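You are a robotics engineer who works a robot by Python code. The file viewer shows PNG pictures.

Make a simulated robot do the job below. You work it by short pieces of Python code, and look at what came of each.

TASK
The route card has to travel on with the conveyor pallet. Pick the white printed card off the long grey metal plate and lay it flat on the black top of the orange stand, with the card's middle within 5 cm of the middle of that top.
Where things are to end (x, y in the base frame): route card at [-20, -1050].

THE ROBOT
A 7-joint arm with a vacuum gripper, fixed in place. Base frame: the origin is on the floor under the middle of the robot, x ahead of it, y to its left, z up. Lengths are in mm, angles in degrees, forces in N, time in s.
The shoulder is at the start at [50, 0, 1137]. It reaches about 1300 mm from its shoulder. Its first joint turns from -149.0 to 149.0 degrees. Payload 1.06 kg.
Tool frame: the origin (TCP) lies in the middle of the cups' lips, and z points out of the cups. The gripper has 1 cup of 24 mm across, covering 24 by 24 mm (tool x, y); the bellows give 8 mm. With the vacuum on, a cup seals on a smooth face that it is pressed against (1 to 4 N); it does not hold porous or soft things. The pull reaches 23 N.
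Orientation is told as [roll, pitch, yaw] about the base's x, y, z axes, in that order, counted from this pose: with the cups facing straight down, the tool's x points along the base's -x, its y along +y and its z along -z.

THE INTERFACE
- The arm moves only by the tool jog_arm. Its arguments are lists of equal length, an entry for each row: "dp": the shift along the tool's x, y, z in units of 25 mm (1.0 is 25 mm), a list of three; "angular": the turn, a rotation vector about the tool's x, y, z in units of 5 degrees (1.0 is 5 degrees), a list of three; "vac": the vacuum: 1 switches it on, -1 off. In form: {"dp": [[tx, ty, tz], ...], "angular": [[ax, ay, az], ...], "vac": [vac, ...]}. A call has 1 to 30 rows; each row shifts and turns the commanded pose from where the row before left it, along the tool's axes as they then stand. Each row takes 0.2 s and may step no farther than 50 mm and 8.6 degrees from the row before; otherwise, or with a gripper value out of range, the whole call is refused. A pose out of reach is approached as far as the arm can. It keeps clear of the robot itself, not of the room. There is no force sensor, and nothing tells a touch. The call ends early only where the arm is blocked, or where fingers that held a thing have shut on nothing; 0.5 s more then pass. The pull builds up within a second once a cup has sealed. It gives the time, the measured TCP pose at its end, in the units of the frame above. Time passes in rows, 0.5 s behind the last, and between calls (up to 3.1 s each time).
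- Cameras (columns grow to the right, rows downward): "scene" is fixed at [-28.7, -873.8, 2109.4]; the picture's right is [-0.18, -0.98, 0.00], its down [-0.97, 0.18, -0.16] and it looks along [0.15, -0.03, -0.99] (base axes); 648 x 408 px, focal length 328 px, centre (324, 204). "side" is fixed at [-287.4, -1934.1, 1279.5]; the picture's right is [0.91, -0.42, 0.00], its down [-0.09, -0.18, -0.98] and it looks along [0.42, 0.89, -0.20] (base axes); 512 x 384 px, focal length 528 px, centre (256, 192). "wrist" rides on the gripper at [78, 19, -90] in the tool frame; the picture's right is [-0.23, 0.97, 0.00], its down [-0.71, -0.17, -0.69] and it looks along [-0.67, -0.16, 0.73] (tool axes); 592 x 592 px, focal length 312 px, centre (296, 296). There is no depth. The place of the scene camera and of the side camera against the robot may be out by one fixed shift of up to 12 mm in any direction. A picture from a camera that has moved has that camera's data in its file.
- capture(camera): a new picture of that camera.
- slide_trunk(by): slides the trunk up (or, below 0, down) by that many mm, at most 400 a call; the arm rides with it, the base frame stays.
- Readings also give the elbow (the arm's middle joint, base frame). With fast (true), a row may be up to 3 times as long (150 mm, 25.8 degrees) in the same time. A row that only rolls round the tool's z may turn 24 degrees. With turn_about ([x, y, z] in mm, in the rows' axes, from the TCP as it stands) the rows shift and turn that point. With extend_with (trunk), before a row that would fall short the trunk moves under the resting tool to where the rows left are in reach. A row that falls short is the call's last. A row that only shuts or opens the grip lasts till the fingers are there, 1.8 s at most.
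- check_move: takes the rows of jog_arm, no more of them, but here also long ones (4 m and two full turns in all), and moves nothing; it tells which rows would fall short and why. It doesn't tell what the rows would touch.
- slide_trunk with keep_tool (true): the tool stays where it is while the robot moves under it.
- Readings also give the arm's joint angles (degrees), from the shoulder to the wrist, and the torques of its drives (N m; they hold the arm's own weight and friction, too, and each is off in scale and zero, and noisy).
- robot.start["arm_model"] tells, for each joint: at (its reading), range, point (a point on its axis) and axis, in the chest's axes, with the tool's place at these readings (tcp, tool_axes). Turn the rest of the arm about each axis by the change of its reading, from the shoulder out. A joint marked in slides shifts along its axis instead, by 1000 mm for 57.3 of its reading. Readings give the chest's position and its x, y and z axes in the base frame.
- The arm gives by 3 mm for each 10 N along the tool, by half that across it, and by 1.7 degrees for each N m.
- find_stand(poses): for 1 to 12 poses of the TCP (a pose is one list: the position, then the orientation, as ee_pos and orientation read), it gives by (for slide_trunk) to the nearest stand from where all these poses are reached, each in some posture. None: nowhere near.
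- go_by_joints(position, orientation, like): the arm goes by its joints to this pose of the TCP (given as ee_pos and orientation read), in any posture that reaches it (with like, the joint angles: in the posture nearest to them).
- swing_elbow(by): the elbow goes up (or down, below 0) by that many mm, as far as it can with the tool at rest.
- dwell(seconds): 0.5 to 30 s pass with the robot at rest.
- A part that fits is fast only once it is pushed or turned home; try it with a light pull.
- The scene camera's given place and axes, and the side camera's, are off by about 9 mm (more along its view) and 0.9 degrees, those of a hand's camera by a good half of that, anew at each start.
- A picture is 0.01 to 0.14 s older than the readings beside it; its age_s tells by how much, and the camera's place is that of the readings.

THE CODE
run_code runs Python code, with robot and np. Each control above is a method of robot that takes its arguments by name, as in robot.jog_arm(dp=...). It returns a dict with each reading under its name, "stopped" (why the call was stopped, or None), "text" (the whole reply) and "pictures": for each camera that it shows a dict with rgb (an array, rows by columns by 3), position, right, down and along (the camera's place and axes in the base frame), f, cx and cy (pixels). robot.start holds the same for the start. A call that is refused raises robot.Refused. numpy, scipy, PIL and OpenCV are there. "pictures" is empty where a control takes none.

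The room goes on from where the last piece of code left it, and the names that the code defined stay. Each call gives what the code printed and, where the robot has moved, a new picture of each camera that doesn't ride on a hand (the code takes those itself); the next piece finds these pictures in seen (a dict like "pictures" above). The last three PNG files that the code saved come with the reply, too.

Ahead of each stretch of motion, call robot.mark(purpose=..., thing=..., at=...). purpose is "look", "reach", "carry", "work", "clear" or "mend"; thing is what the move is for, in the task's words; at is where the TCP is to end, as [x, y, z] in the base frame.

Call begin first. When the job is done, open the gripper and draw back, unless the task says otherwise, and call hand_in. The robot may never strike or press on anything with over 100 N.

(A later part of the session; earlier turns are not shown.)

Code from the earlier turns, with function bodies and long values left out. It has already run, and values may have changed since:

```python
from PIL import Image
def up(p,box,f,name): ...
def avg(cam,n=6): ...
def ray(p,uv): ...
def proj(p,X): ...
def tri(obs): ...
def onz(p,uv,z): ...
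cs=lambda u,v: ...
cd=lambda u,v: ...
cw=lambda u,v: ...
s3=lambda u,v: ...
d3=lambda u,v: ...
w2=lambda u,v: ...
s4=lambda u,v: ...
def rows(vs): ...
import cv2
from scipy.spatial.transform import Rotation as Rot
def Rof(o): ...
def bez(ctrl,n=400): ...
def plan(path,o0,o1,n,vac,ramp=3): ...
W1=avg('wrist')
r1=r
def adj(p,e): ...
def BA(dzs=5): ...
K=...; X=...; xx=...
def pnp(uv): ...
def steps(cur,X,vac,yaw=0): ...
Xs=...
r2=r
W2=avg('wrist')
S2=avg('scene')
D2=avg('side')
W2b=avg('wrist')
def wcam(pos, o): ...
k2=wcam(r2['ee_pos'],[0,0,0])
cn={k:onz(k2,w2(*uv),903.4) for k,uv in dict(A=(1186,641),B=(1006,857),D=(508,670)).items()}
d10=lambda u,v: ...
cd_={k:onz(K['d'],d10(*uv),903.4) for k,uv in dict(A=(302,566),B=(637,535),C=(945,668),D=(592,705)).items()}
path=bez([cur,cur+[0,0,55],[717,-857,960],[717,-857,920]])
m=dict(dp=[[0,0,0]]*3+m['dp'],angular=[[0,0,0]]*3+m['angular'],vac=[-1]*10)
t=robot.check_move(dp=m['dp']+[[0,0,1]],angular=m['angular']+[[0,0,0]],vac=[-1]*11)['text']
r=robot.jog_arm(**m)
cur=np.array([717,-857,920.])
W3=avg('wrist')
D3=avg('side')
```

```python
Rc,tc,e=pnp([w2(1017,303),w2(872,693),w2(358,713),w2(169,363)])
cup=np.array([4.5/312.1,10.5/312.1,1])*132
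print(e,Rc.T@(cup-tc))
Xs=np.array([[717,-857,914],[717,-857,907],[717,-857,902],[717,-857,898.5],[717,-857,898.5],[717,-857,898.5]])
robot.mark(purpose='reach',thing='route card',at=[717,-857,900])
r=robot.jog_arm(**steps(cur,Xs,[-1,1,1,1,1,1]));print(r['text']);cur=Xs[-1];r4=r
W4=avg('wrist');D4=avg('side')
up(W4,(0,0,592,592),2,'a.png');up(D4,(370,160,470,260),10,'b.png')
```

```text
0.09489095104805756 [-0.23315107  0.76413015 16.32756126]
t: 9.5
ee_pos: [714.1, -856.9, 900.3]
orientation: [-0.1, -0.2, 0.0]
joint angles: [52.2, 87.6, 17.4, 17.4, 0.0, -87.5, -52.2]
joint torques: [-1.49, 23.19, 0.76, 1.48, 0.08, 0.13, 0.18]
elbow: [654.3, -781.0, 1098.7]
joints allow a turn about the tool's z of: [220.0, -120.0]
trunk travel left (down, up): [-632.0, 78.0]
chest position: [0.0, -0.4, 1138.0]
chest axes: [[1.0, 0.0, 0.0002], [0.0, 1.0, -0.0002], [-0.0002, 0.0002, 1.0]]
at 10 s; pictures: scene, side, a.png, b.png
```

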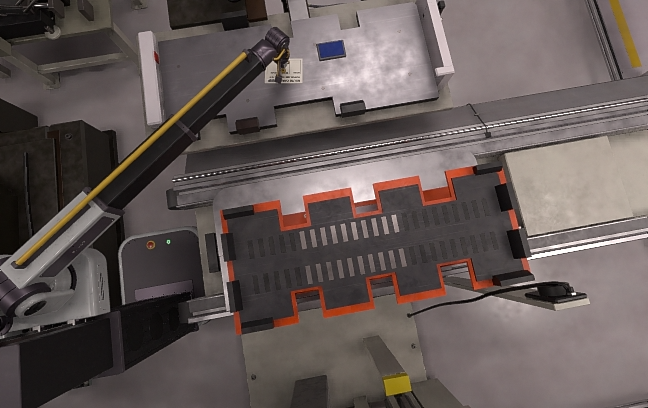

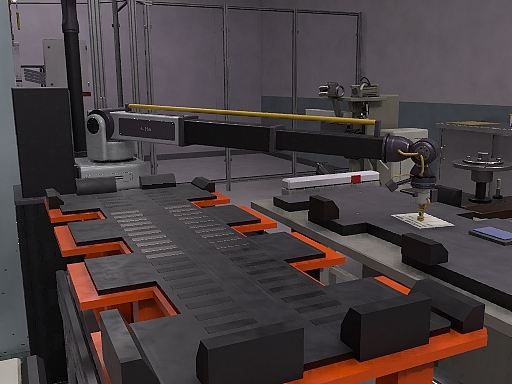

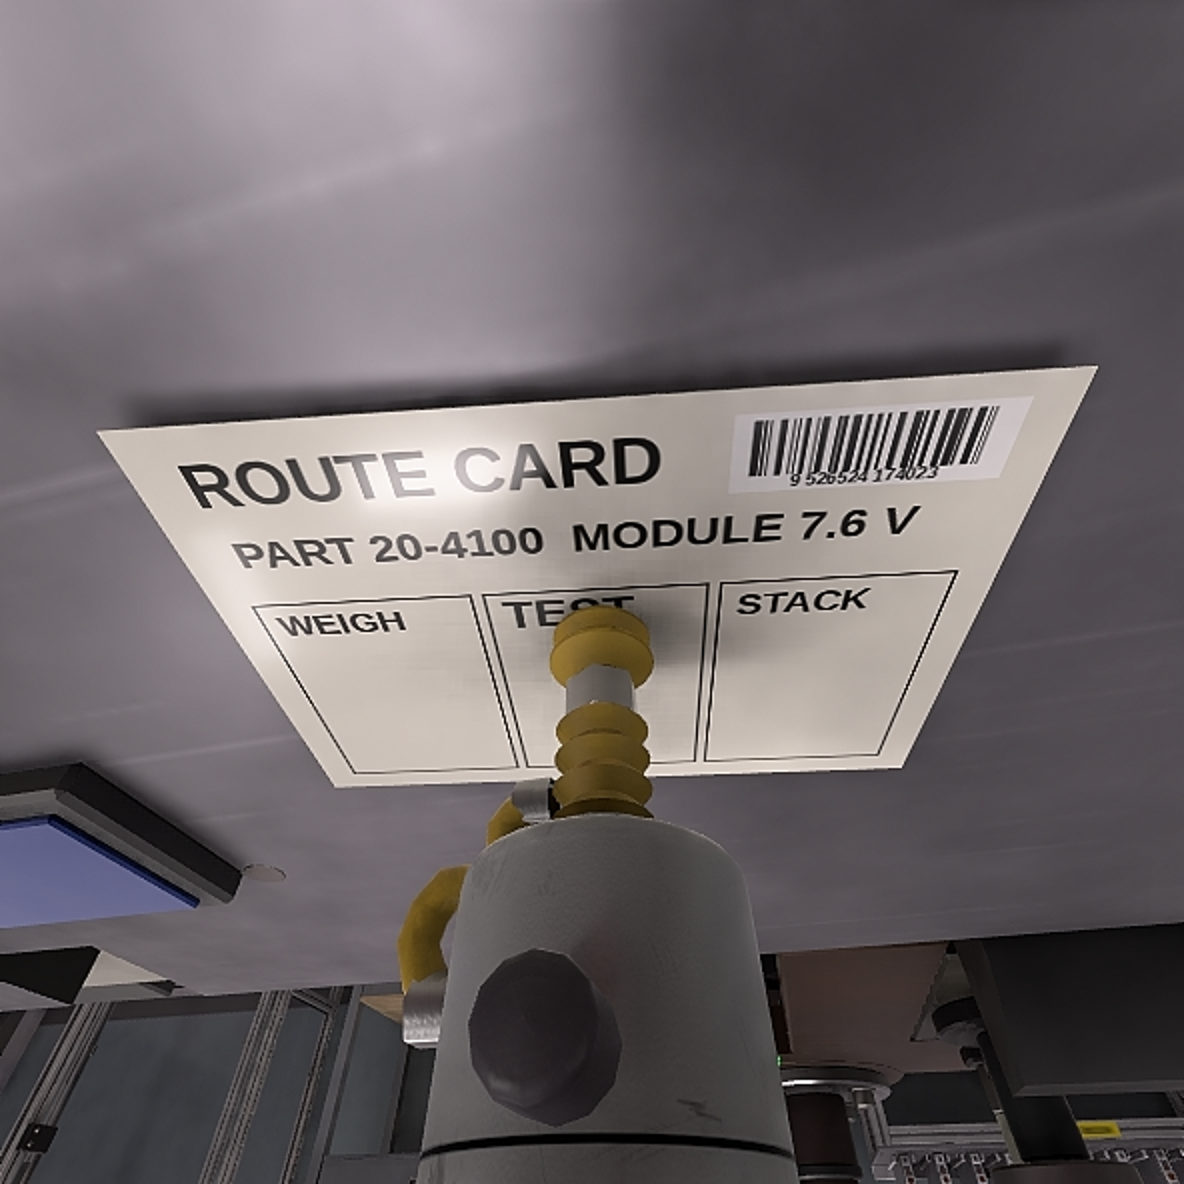

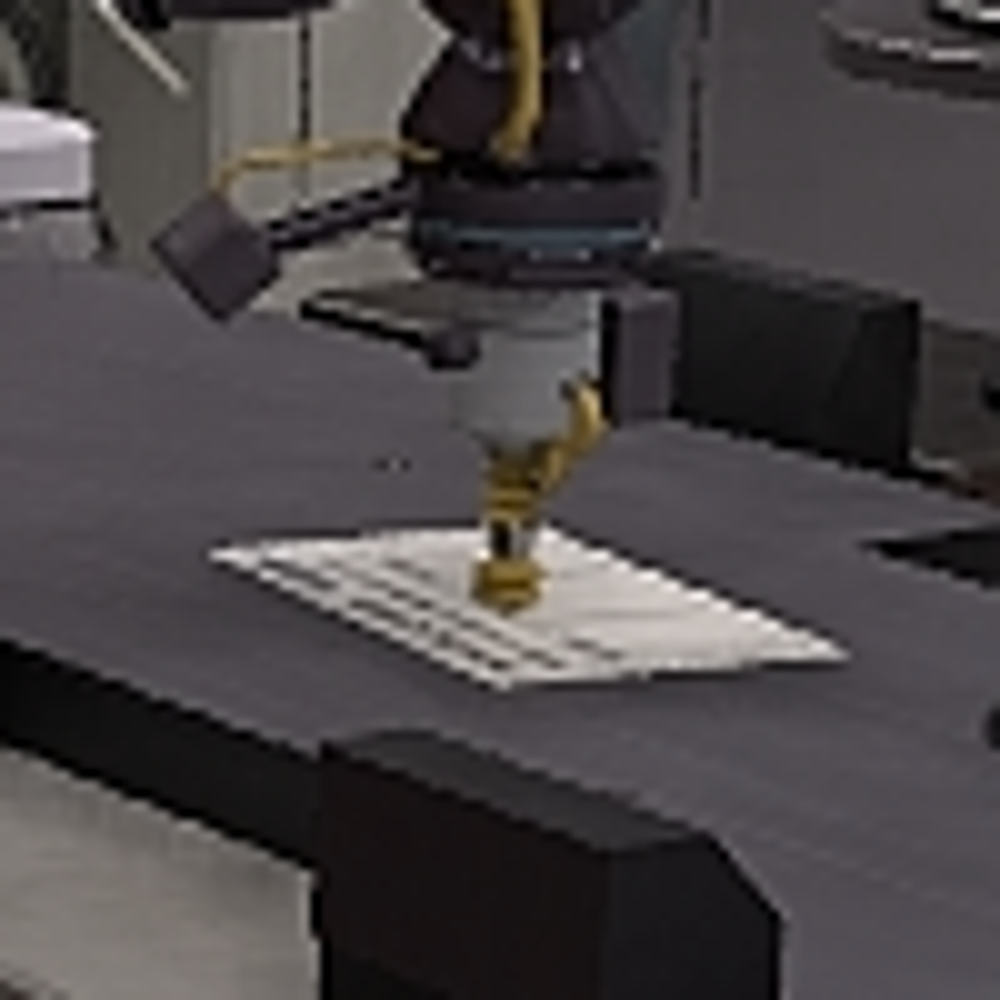

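```python
end=np.array([-20,-1051,1030.])
path=bez([cur,cur+[0,0,190],[350,-955,1130],[-20,-1051,1150],end])
m=plan(path,[0,0,0],[0,0,9.5],24,1,ramp=4)
print((np.linalg.norm(m['dp'],axis=1)*25).round(0));print(path[::40].round(0))
t=robot.check_move(**m)['text'];print(t);assert 'every row' in t
robot.mark(purpose='carry',thing='route card',at=[-20,-1051,1006])
r=robot.jog_arm(**m);print(r['text']);r5=r;cur=end
W5=avg('wrist');D5=avg('side');S5=avg('scene')
up(W5,(0,0,592,592),2,'a.png');up(D5,(120,160,250,280),8,'b.png');up(S5,(210,150,545,345),4,'c.png')
```

```text
[ 6. 17. 27. 38. 44. 44. 44. 44. 44. 44. 44. 44. 44. 44. 44. 44. 44. 44.
 44. 44. 38. 27. 16.  6.]
[[  717.  -857.   898.]
 [  696.  -863.   966.]
 [  640.  -877.  1019.]
 [  558.  -899.  1058.]
 [  457.  -926.  1086.]
 [  348.  -955.  1104.]
 [  238.  -983.  1112.]
 [  138. -1010.  1109.]
 [   55. -1031.  1095.]
 [   -0. -1046.  1069.]]
every row is in reach
t: 14.8
ee_pos: [-20.2, -1051.8, 1031.7]
orientation: [-0.1, 0.4, 9.3]
joint angles: [93.8, 94.7, 16.5, 16.5, -0.3, -94.5, -103.1]
joint torques: [-1.92, 41.56, 6.58, 5.67, 0.06, 0.19, 0.22]
elbow: [-14.5, -954.5, 1214.6]
joints allow a turn about the tool's z of: [270.0, -60.0]
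trunk travel left (down, up): [-632.0, 78.0]
chest position: [0.1, -0.8, 1138.0]
chest axes: [[1.0, 0.0, 0.0001], [0.0, 1.0, 0.0002], [-0.0001, -0.0002, 1.0]]
at 15 s; pictures: scene, side, a.png, b.png, c.png
```

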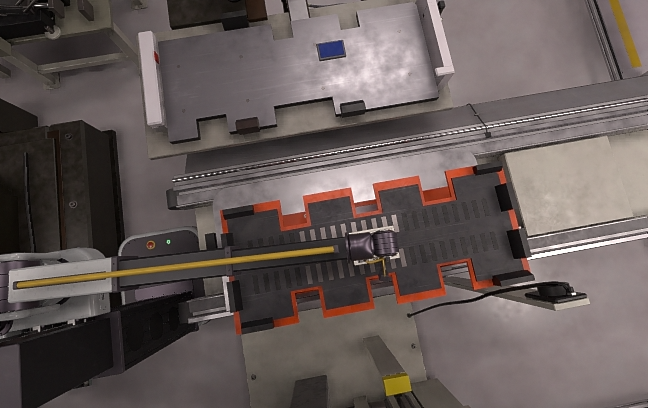

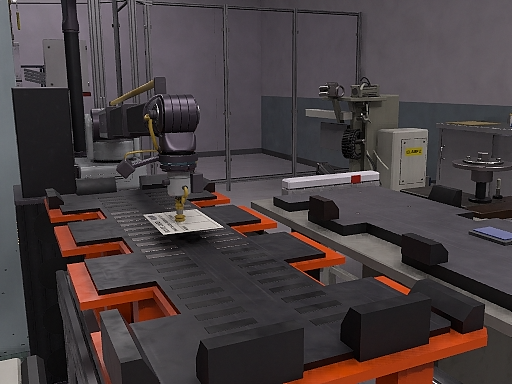

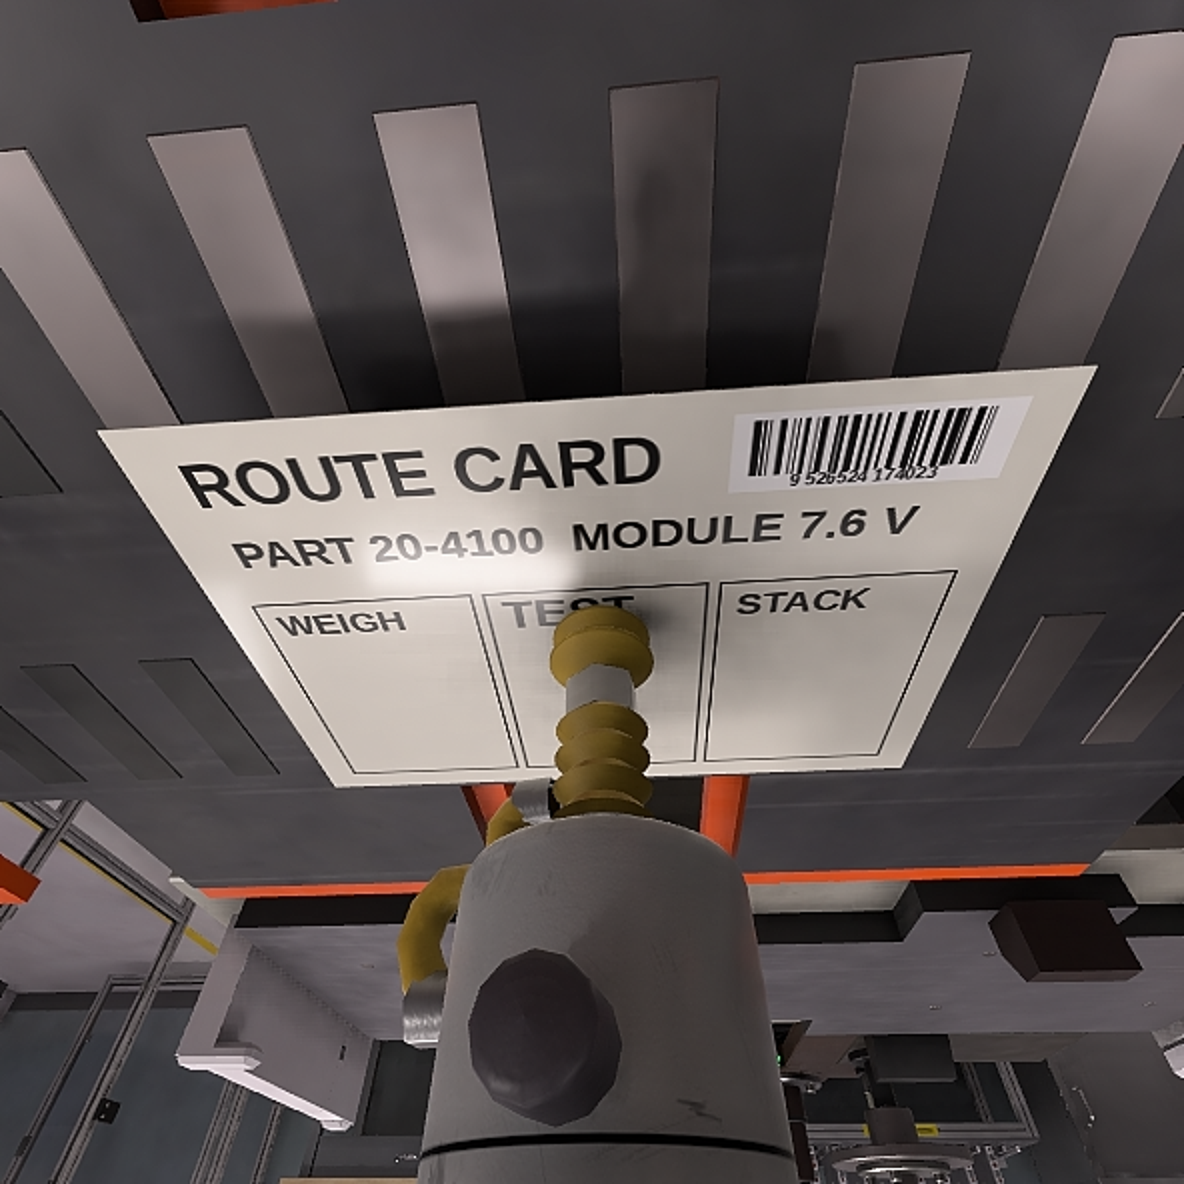

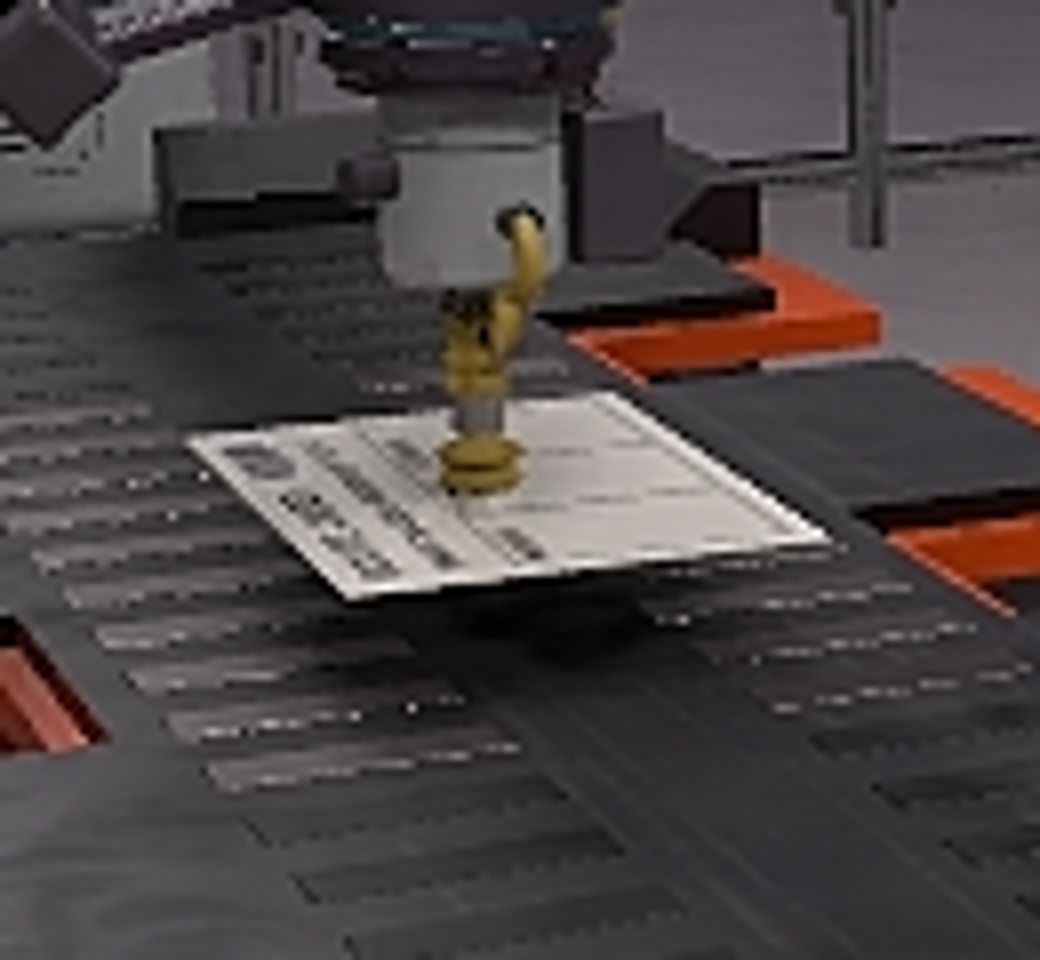

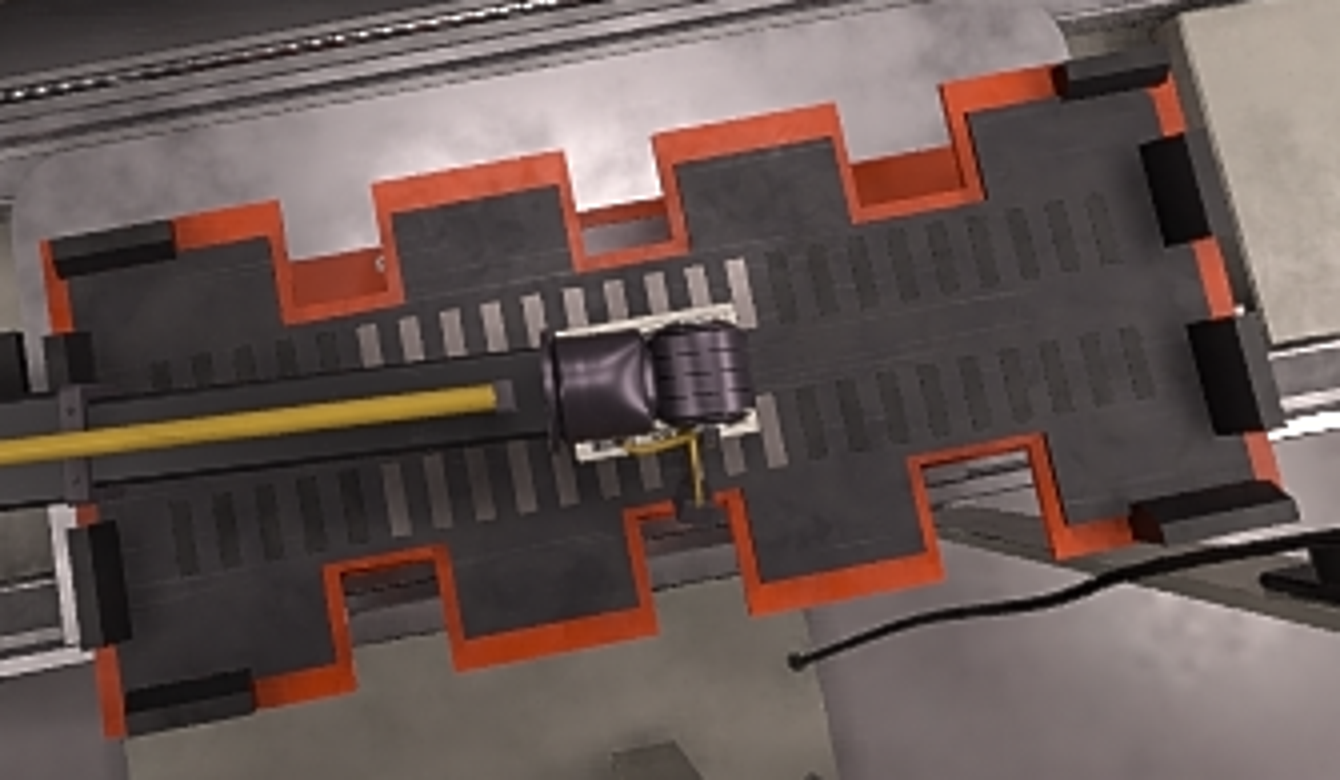

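```python
a=onz(K['s'],s4(396,500),1009.5);b=onz(K['s'],s4(771,430),1009.5);pitch=np.linalg.norm(a-b)/9;print(a,b,pitch)
a=onz(K['s'],s4(372,360),1009.5);b=onz(K['s'],s4(741,294),1009.5);print(a,b,np.linalg.norm(a-b)/9)
Rc,tc,e=pnp([w2(1098,365),w2(902,768),w2(335,787),w2(97,430)])
print(e,Rc.T@(cup-tc))
cam=-Rc.T@tc
def oncard(uv,z):
    d=Rc.T@np.array([(uv[0]-296)/312.1,(uv[1]-296)/312.1,1]);return cam+d*(z-cam[2])/d[2]
for z in(-22,-25,-28,-31,-34):
    p=np.array([oncard(w2(*u),z) for u in[(147,136),(373,113),(609,89),(854,63),(1113,38)]])
    q=np.array([oncard(w2(*u),z) for u in[(21,666),(139,660),(1043,615)]])
    print(z,np.linalg.norm(np.diff(p,axis=0),axis=1).round(2),np.linalg.norm(q[0]-q[2])/8,p[2].round(1),q[2].round(1))
```

```text
[ -75.7 -825.3 1009.5] [  -75.4 -1141.8  1009.5] 35.166682464451426
[  40.7 -825.2 1009.5] [   40.  -1141.2  1009.5] 35.11119725727829
0.15100321327338406 [-1.0643742   0.47347551 -7.0411726 ]
-22 [32.94 32.93 32.68 33.07] 33.05539500344401 [-86.3   6.9 -22. ] [ 21.5 107.5 -22. ]
-25 [33.85 33.84 33.58 33.98] 33.96496126095489 [-86.1   6.9 -25. ] [ 24.7 110.3 -25. ]
-28 [34.75 34.75 34.48 34.89] 34.87452751846576 [-85.9   6.9 -28. ] [ 27.8 113.1 -28. ]
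-31 [35.66 35.65 35.38 35.81] 35.784093775976636 [-85.7   7.  -31. ] [ 31.  115.9 -31. ]
-34 [36.57 36.56 36.28 36.72] 36.69366003348751 [-85.5   7.  -34. ] [ 34.2 118.7 -34. ]
at 15 s; pictures: none, as the robot has not moved
```

```python
Xs=np.array([[-20,-1051,z] for z in (1024,1016,1010,1007,1005.3)])
robot.mark(purpose='carry',thing='route card',at=Xs[-1].tolist())
r=robot.jog_arm(**steps(cur,Xs,[1]*5,9.5));print(r['text']);cur=Xs[-1];r6=r
W6=avg('wrist');D6=avg('side')
up(W6,(0,0,592,592),2,'a.png');up(D6,(120,160,250,280),8,'b.png')
```

```text
t: 16.0
ee_pos: [-20.5, -1051.0, 1009.0]
orientation: [-0.3, 0.3, 9.3]
joint angles: [93.8, 93.5, 16.5, 16.5, -0.2, -93.2, -103.1]
joint torques: [0.36, 22.81, 3.65, 3.13, -0.24, 0.04, 0.13]
elbow: [-12.1, -951.6, 1194.5]
joints allow a turn about the tool's z of: [270.0, -60.0]
trunk travel left (down, up): [-632.0, 78.0]
chest position: [0.2, -0.5, 1138.0]
chest axes: [[1.0, 0.0, 0.0], [0.0, 1.0, -0.0001], [0.0, 0.0001, 1.0]]
at 16 s; pictures: scene, side, a.png, b.png
```

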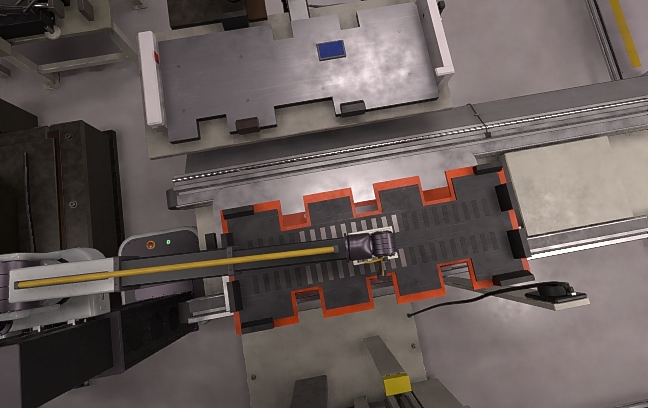

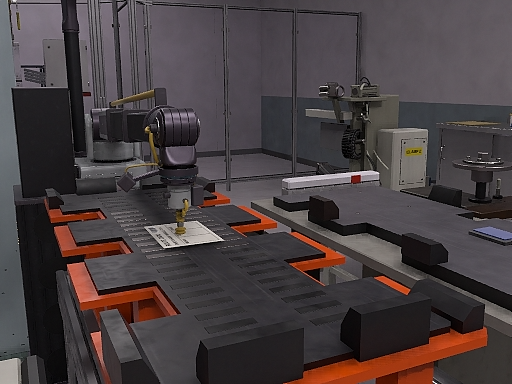

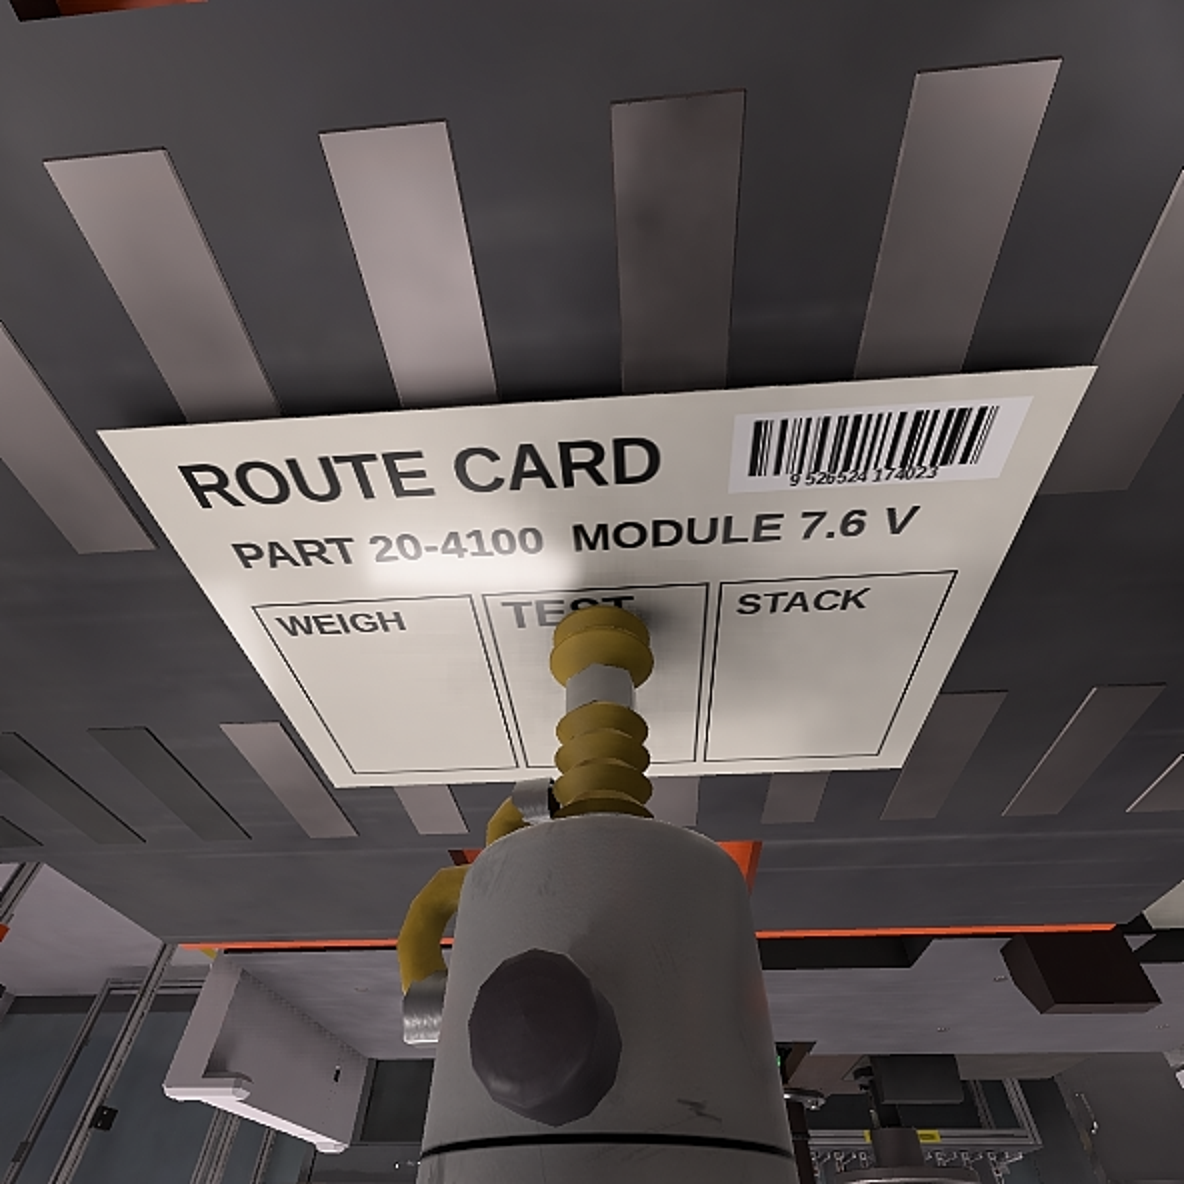

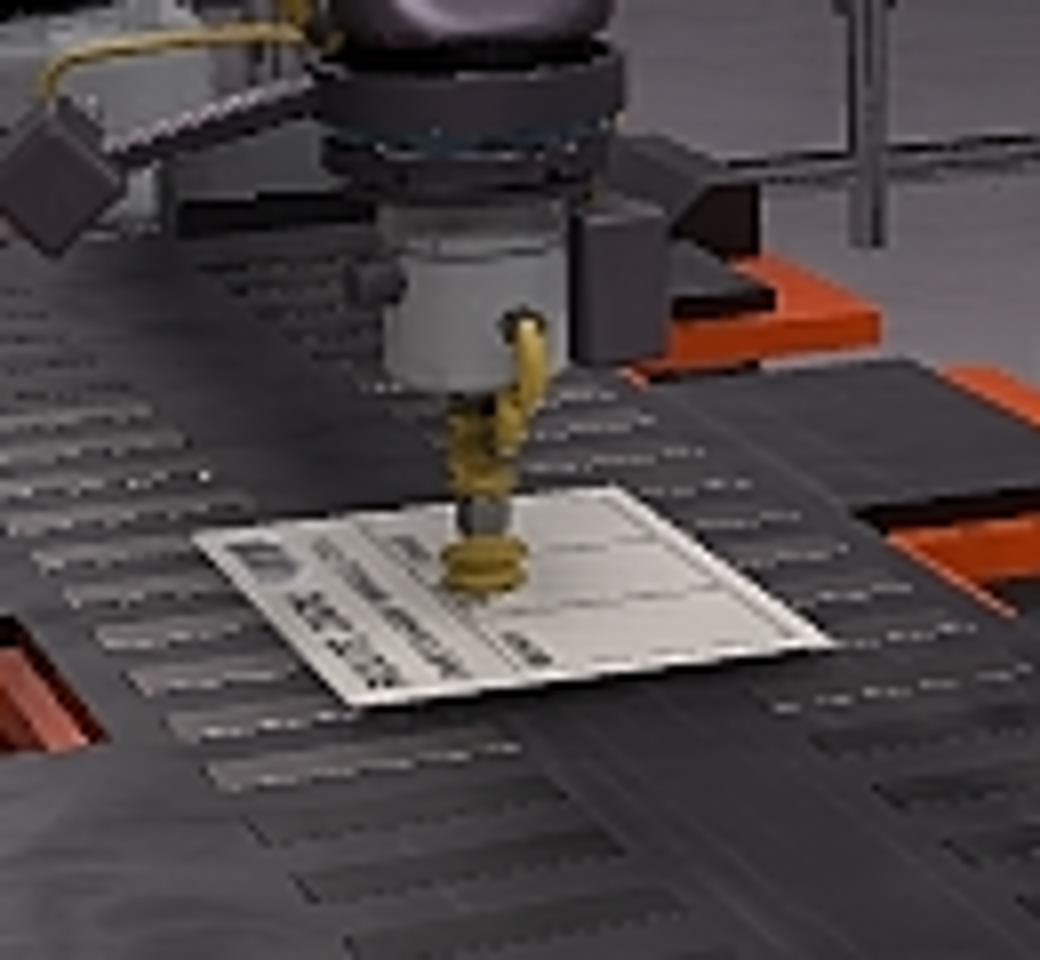

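```python
zs=np.linspace(-12,2,57)
pp=[np.linalg.norm(oncard(w2(43,161),z)-oncard(w2(917,73),z))/3 for z in zs]
gap=-zs[np.argmin(np.abs(np.array(pp)-35))];print('gap',gap)
assert gap<6
robot.mark(purpose='clear',thing='route card',at=[-20,-1051,1150])
Xs=np.array([cur]*4+[[-20,-1051,z] for z in (1010,1022,1046,1080,1114,1139,1150)])
r=robot.jog_arm(**steps(cur,Xs,[-1]*len(Xs),9.5));print(r['text']);cur=Xs[-1];r7=r
W7=avg('wrist');D7=avg('side');S7=avg('scene')
up(W7,(0,0,592,592),2,'a.png');up(D7,(120,160,250,280),8,'b.png');up(S7,(210,150,545,345),4,'c.png')
```

```text
gap 5.25
t: 19.0
ee_pos: [-21.3, -1051.5, 1150.5]
orientation: [-0.2, 0.3, 9.3]
joint angles: [93.8, 101.1, 17.0, 17.0, -0.2, -100.9, -103.2]
joint torques: [-1.51, 27.14, 9.09, 6.72, 0.06, 0.12, 0.17]
elbow: [-13.5, -949.3, 1323.3]
joints allow a turn about the tool's z of: [270.0, -60.0]
trunk travel left (down, up): [-632.0, 78.0]
chest position: [0.2, -0.8, 1138.0]
chest axes: [[1.0, 0.0, 0.0], [0.0, 1.0, 0.0002], [0.0, -0.0002, 1.0]]
at 19 s; pictures: scene, side, a.png, b.png, c.png
```

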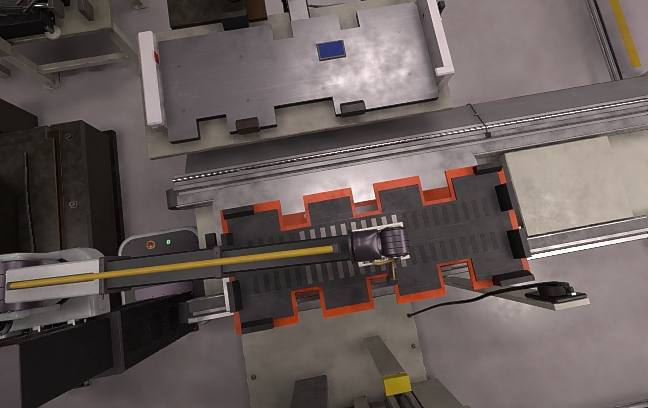

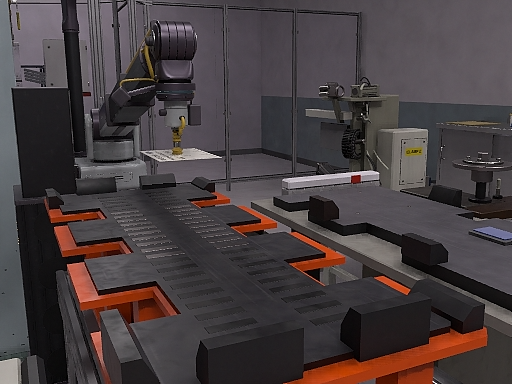

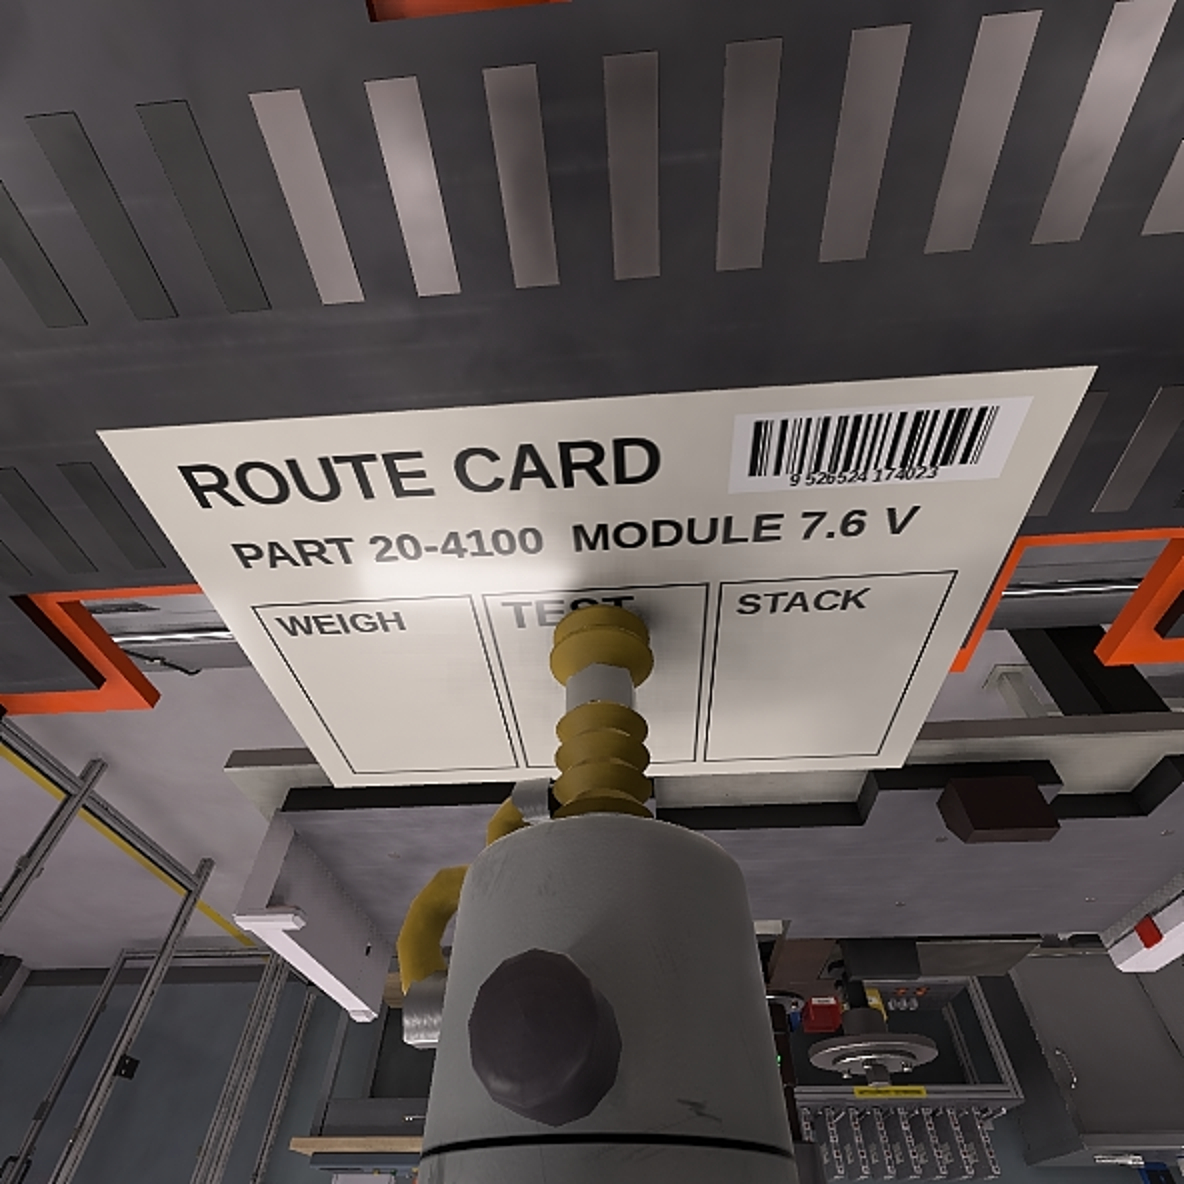

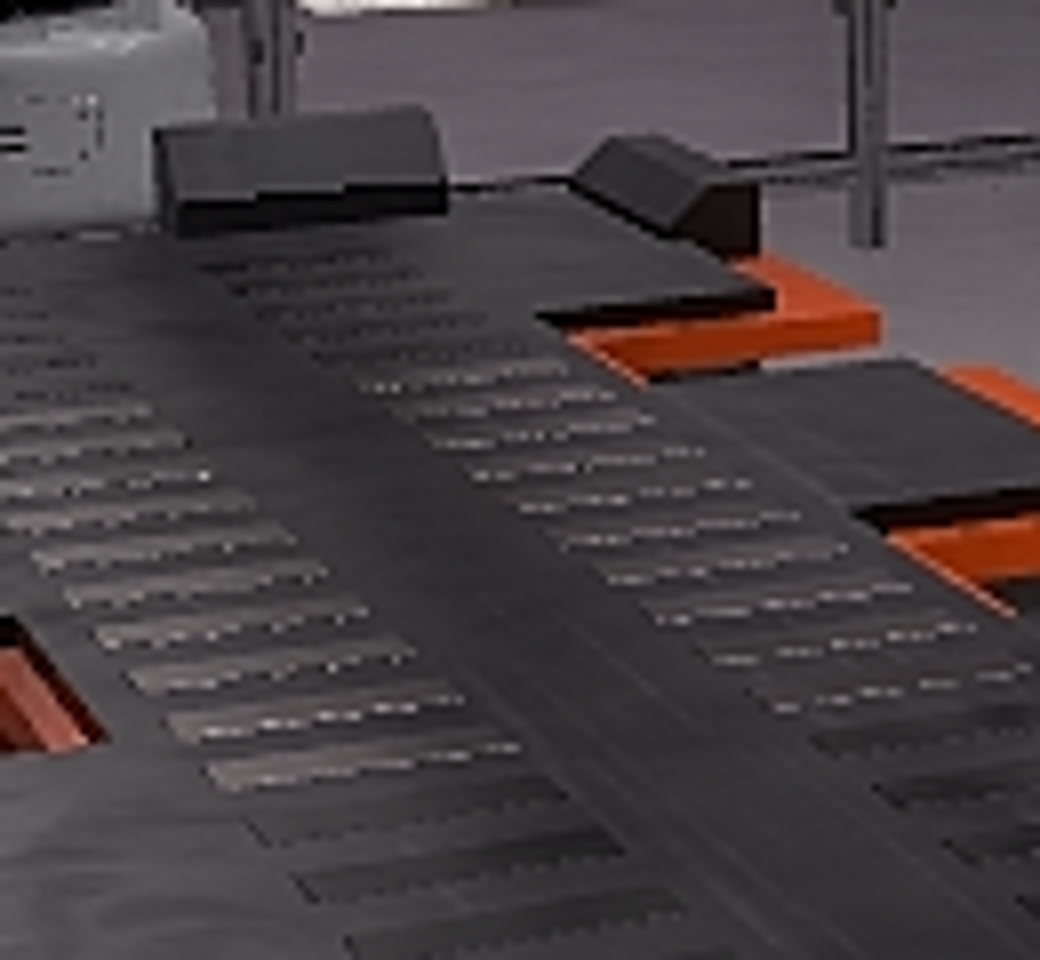

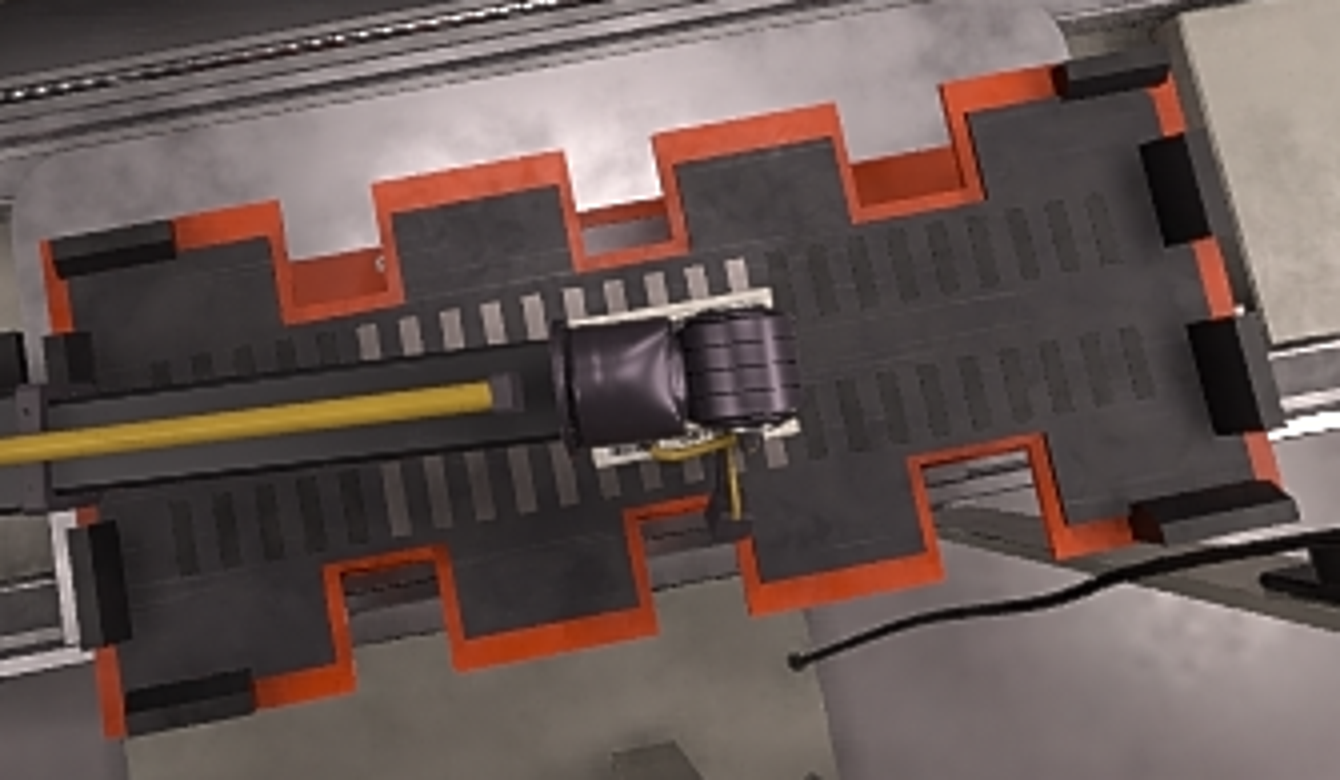

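```python
w=robot.capture(camera='wrist')['pictures']['wrist']
def held(w): return w['rgb'][222:232,65:80].mean(), w['rgb'][188:196,520:535].mean()
print(held(W7),held(w))
if min(held(w))>140:
    robot.mark(purpose='mend',thing='route card',at=[-20,-1051,1005])
    Xs=np.array([[-20,-1051,z] for z in (1140,1115,1080,1048,1026,1014,1008,1005,1005,1005)])
    r=robot.jog_arm(**steps(cur,Xs,[1]*9+[-1],9.5));print(r['text']);cur=Xs[-1]
    r=robot.dwell(seconds=2);print(r['text'])
W8=avg('wrist');D8=avg('side')
up(W8,(0,0,592,592),2,'a.png');up(D8,(120,160,250,280),8,'b.png')
```

```text
(np.float64(193.94444444444446), np.float64(174.8361111111111)) (np.float64(194.86), np.float64(175.7861111111111))
t: 21.5
ee_pos: [-21.5, -1051.5, 1006.0]
orientation: [-0.3, 0.2, 9.3]
joint angles: [93.9, 93.4, 16.5, 16.5, -0.1, -93.1, -103.2]
joint torques: [-1.72, 25.33, 3.99, 3.52, 0.08, 0.17, 0.19]
elbow: [-11.0, -954.0, 1189.5]
joints allow a turn about the tool's z of: [270.0, -60.0]
trunk travel left (down, up): [-632.0, 78.0]
chest position: [0.2, -0.6, 1138.0]
chest axes: [[1.0, 0.0, 0.0], [0.0, 1.0, 0.0], [0.0, 0.0, 1.0]]
t: 23.5
ee_pos: [-21.5, -1051.5, 1006.1]
orientation: [-0.3, 0.2, 9.3]
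joint angles: [93.9, 93.4, 16.5, 16.5, -0.1, -93.2, -103.2]
joint torques: [-1.68, 25.21, 3.78, 3.56, 0.08, 0.16, 0.21]
elbow: [-11.0, -954.0, 1189.5]
trunk travel left (down, up): [-632.0, 78.0]
chest position: [0.2, -0.7, 1138.0]
chest axes: [[1.0, 0.0, 0.0], [0.0, 1.0, 0.0], [0.0, 0.0, 1.0]]
at 24 s; pictures: scene, side, a.png, b.png
```

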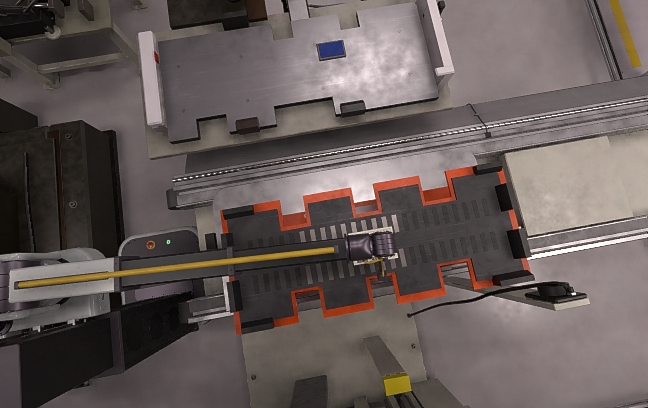

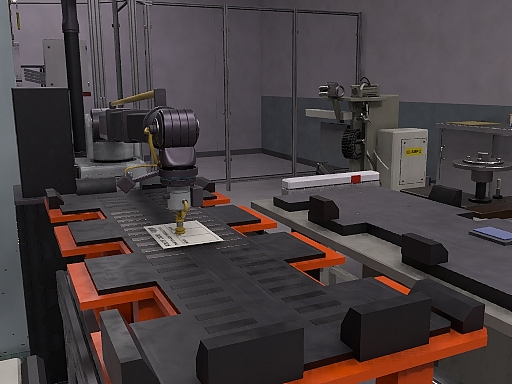

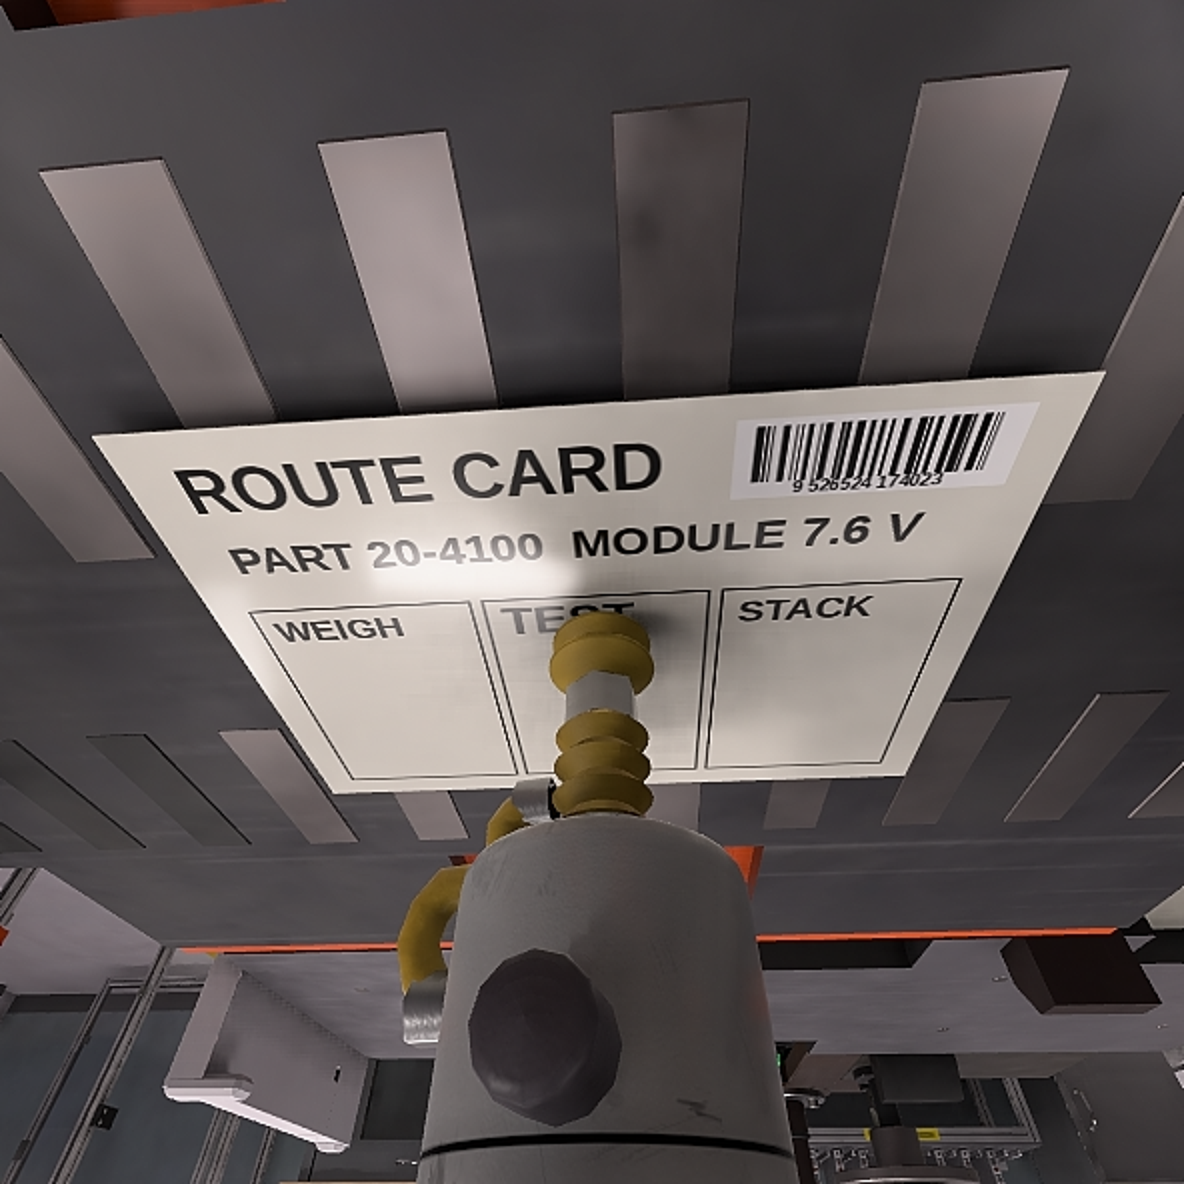

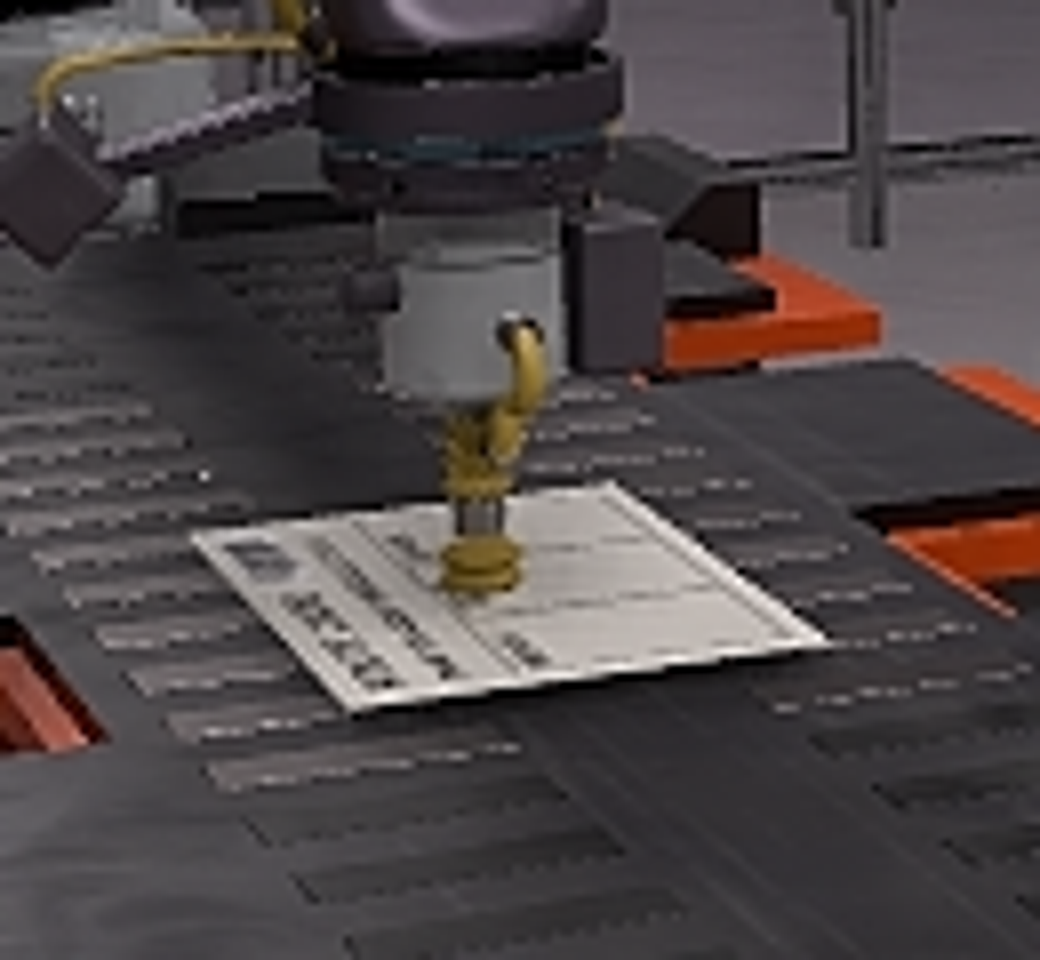

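```python
from scipy.ndimage import map_coordinates
W9=avg('wrist',10)
def corners(W,c0):
    g=W['rgb'].astype(float).mean(2);c0=np.array(c0,float);L=[]
    for i in range(4):
        a,b=c0[i],c0[(i+1)%4];t=(b-a)/np.linalg.norm(b-a);n=np.array([-t[1],t[0]]);P_=[]
        if n@(c0.mean(0)-a)<0:n=-n
        for f in np.linspace(.04,.96,60):
            p=a+(b-a)*f
            if i==1 and 245<p[0]<335:continue
            ss=np.linspace(-4,4,33);q=p+ss[:,None]*n;v=map_coordinates(g,[q[:,1]-.5,q[:,0]-.5],order=1);d=np.maximum(np.gradient(v),0)**2
            P_.append(p+n*(d@ss)/d.sum())
        P_=np.array(P_);l=cv2.fitLine(P_.astype(np.float32),cv2.DIST_HUBER,0,.01,.01).ravel();L.append(np.cross([l[2],l[3],1],[l[2]+l[0],l[3]+l[1],1]))
    out=[np.cross(L[i-1],L[i]) for i in range(4)];return np.array([o[:2]/o[2] for o in out])
c5=[w2(1098,365),w2(902,768),w2(335,787),w2(97,430)];c8=[w2(1105,371),w2(905,775),w2(332,793),w2(92,436)]
for nme,W,c in(('4',W4,c5),('5',W5,c5),('6',W6,c5),('7',W7,c5),('8',W8,c8),('9',W9,c8)):
    R_,t_,e=pnp(corners(W,c));print(nme,round(e,2),(Rc.T@(t_-tc)).round(2),Rot.from_matrix(Rc.T@R_).as_euler('xyz',degrees=True).round(2))
ims=[np.array(Image.fromarray(W['rgb']).crop((255,275,345,420)).resize((360,580),Image.BICUBIC)) for W in(W1,W2,W3,W4,W5,W6,W7,W9)]
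Image.fromarray(np.vstack([np.hstack(ims[:4]),np.hstack(ims[4:])])).save('a.png')
up(D7,(130,110,230,180),12,'b.png')
```

```text
4 0.11 [0.02 0.04 0.13] [-0.05  0.12  0.02]
5 0.15 [ 0.   -0.01  0.08] [-0.05  0.08  0.01]
6 0.14 [ 0.01 -0.    0.13] [-0.06  0.04 -0.02]
7 0.11 [ 0.   -0.    0.14] [-0.05  0.13  0.02]
8 0.13 [0.04 0.06 1.94] [ 0.08 -0.1  -0.03]
9 0.13 [0.04 0.06 1.94] [ 0.08 -0.1  -0.03]
at 24 s; pictures: a.png, b.png
```

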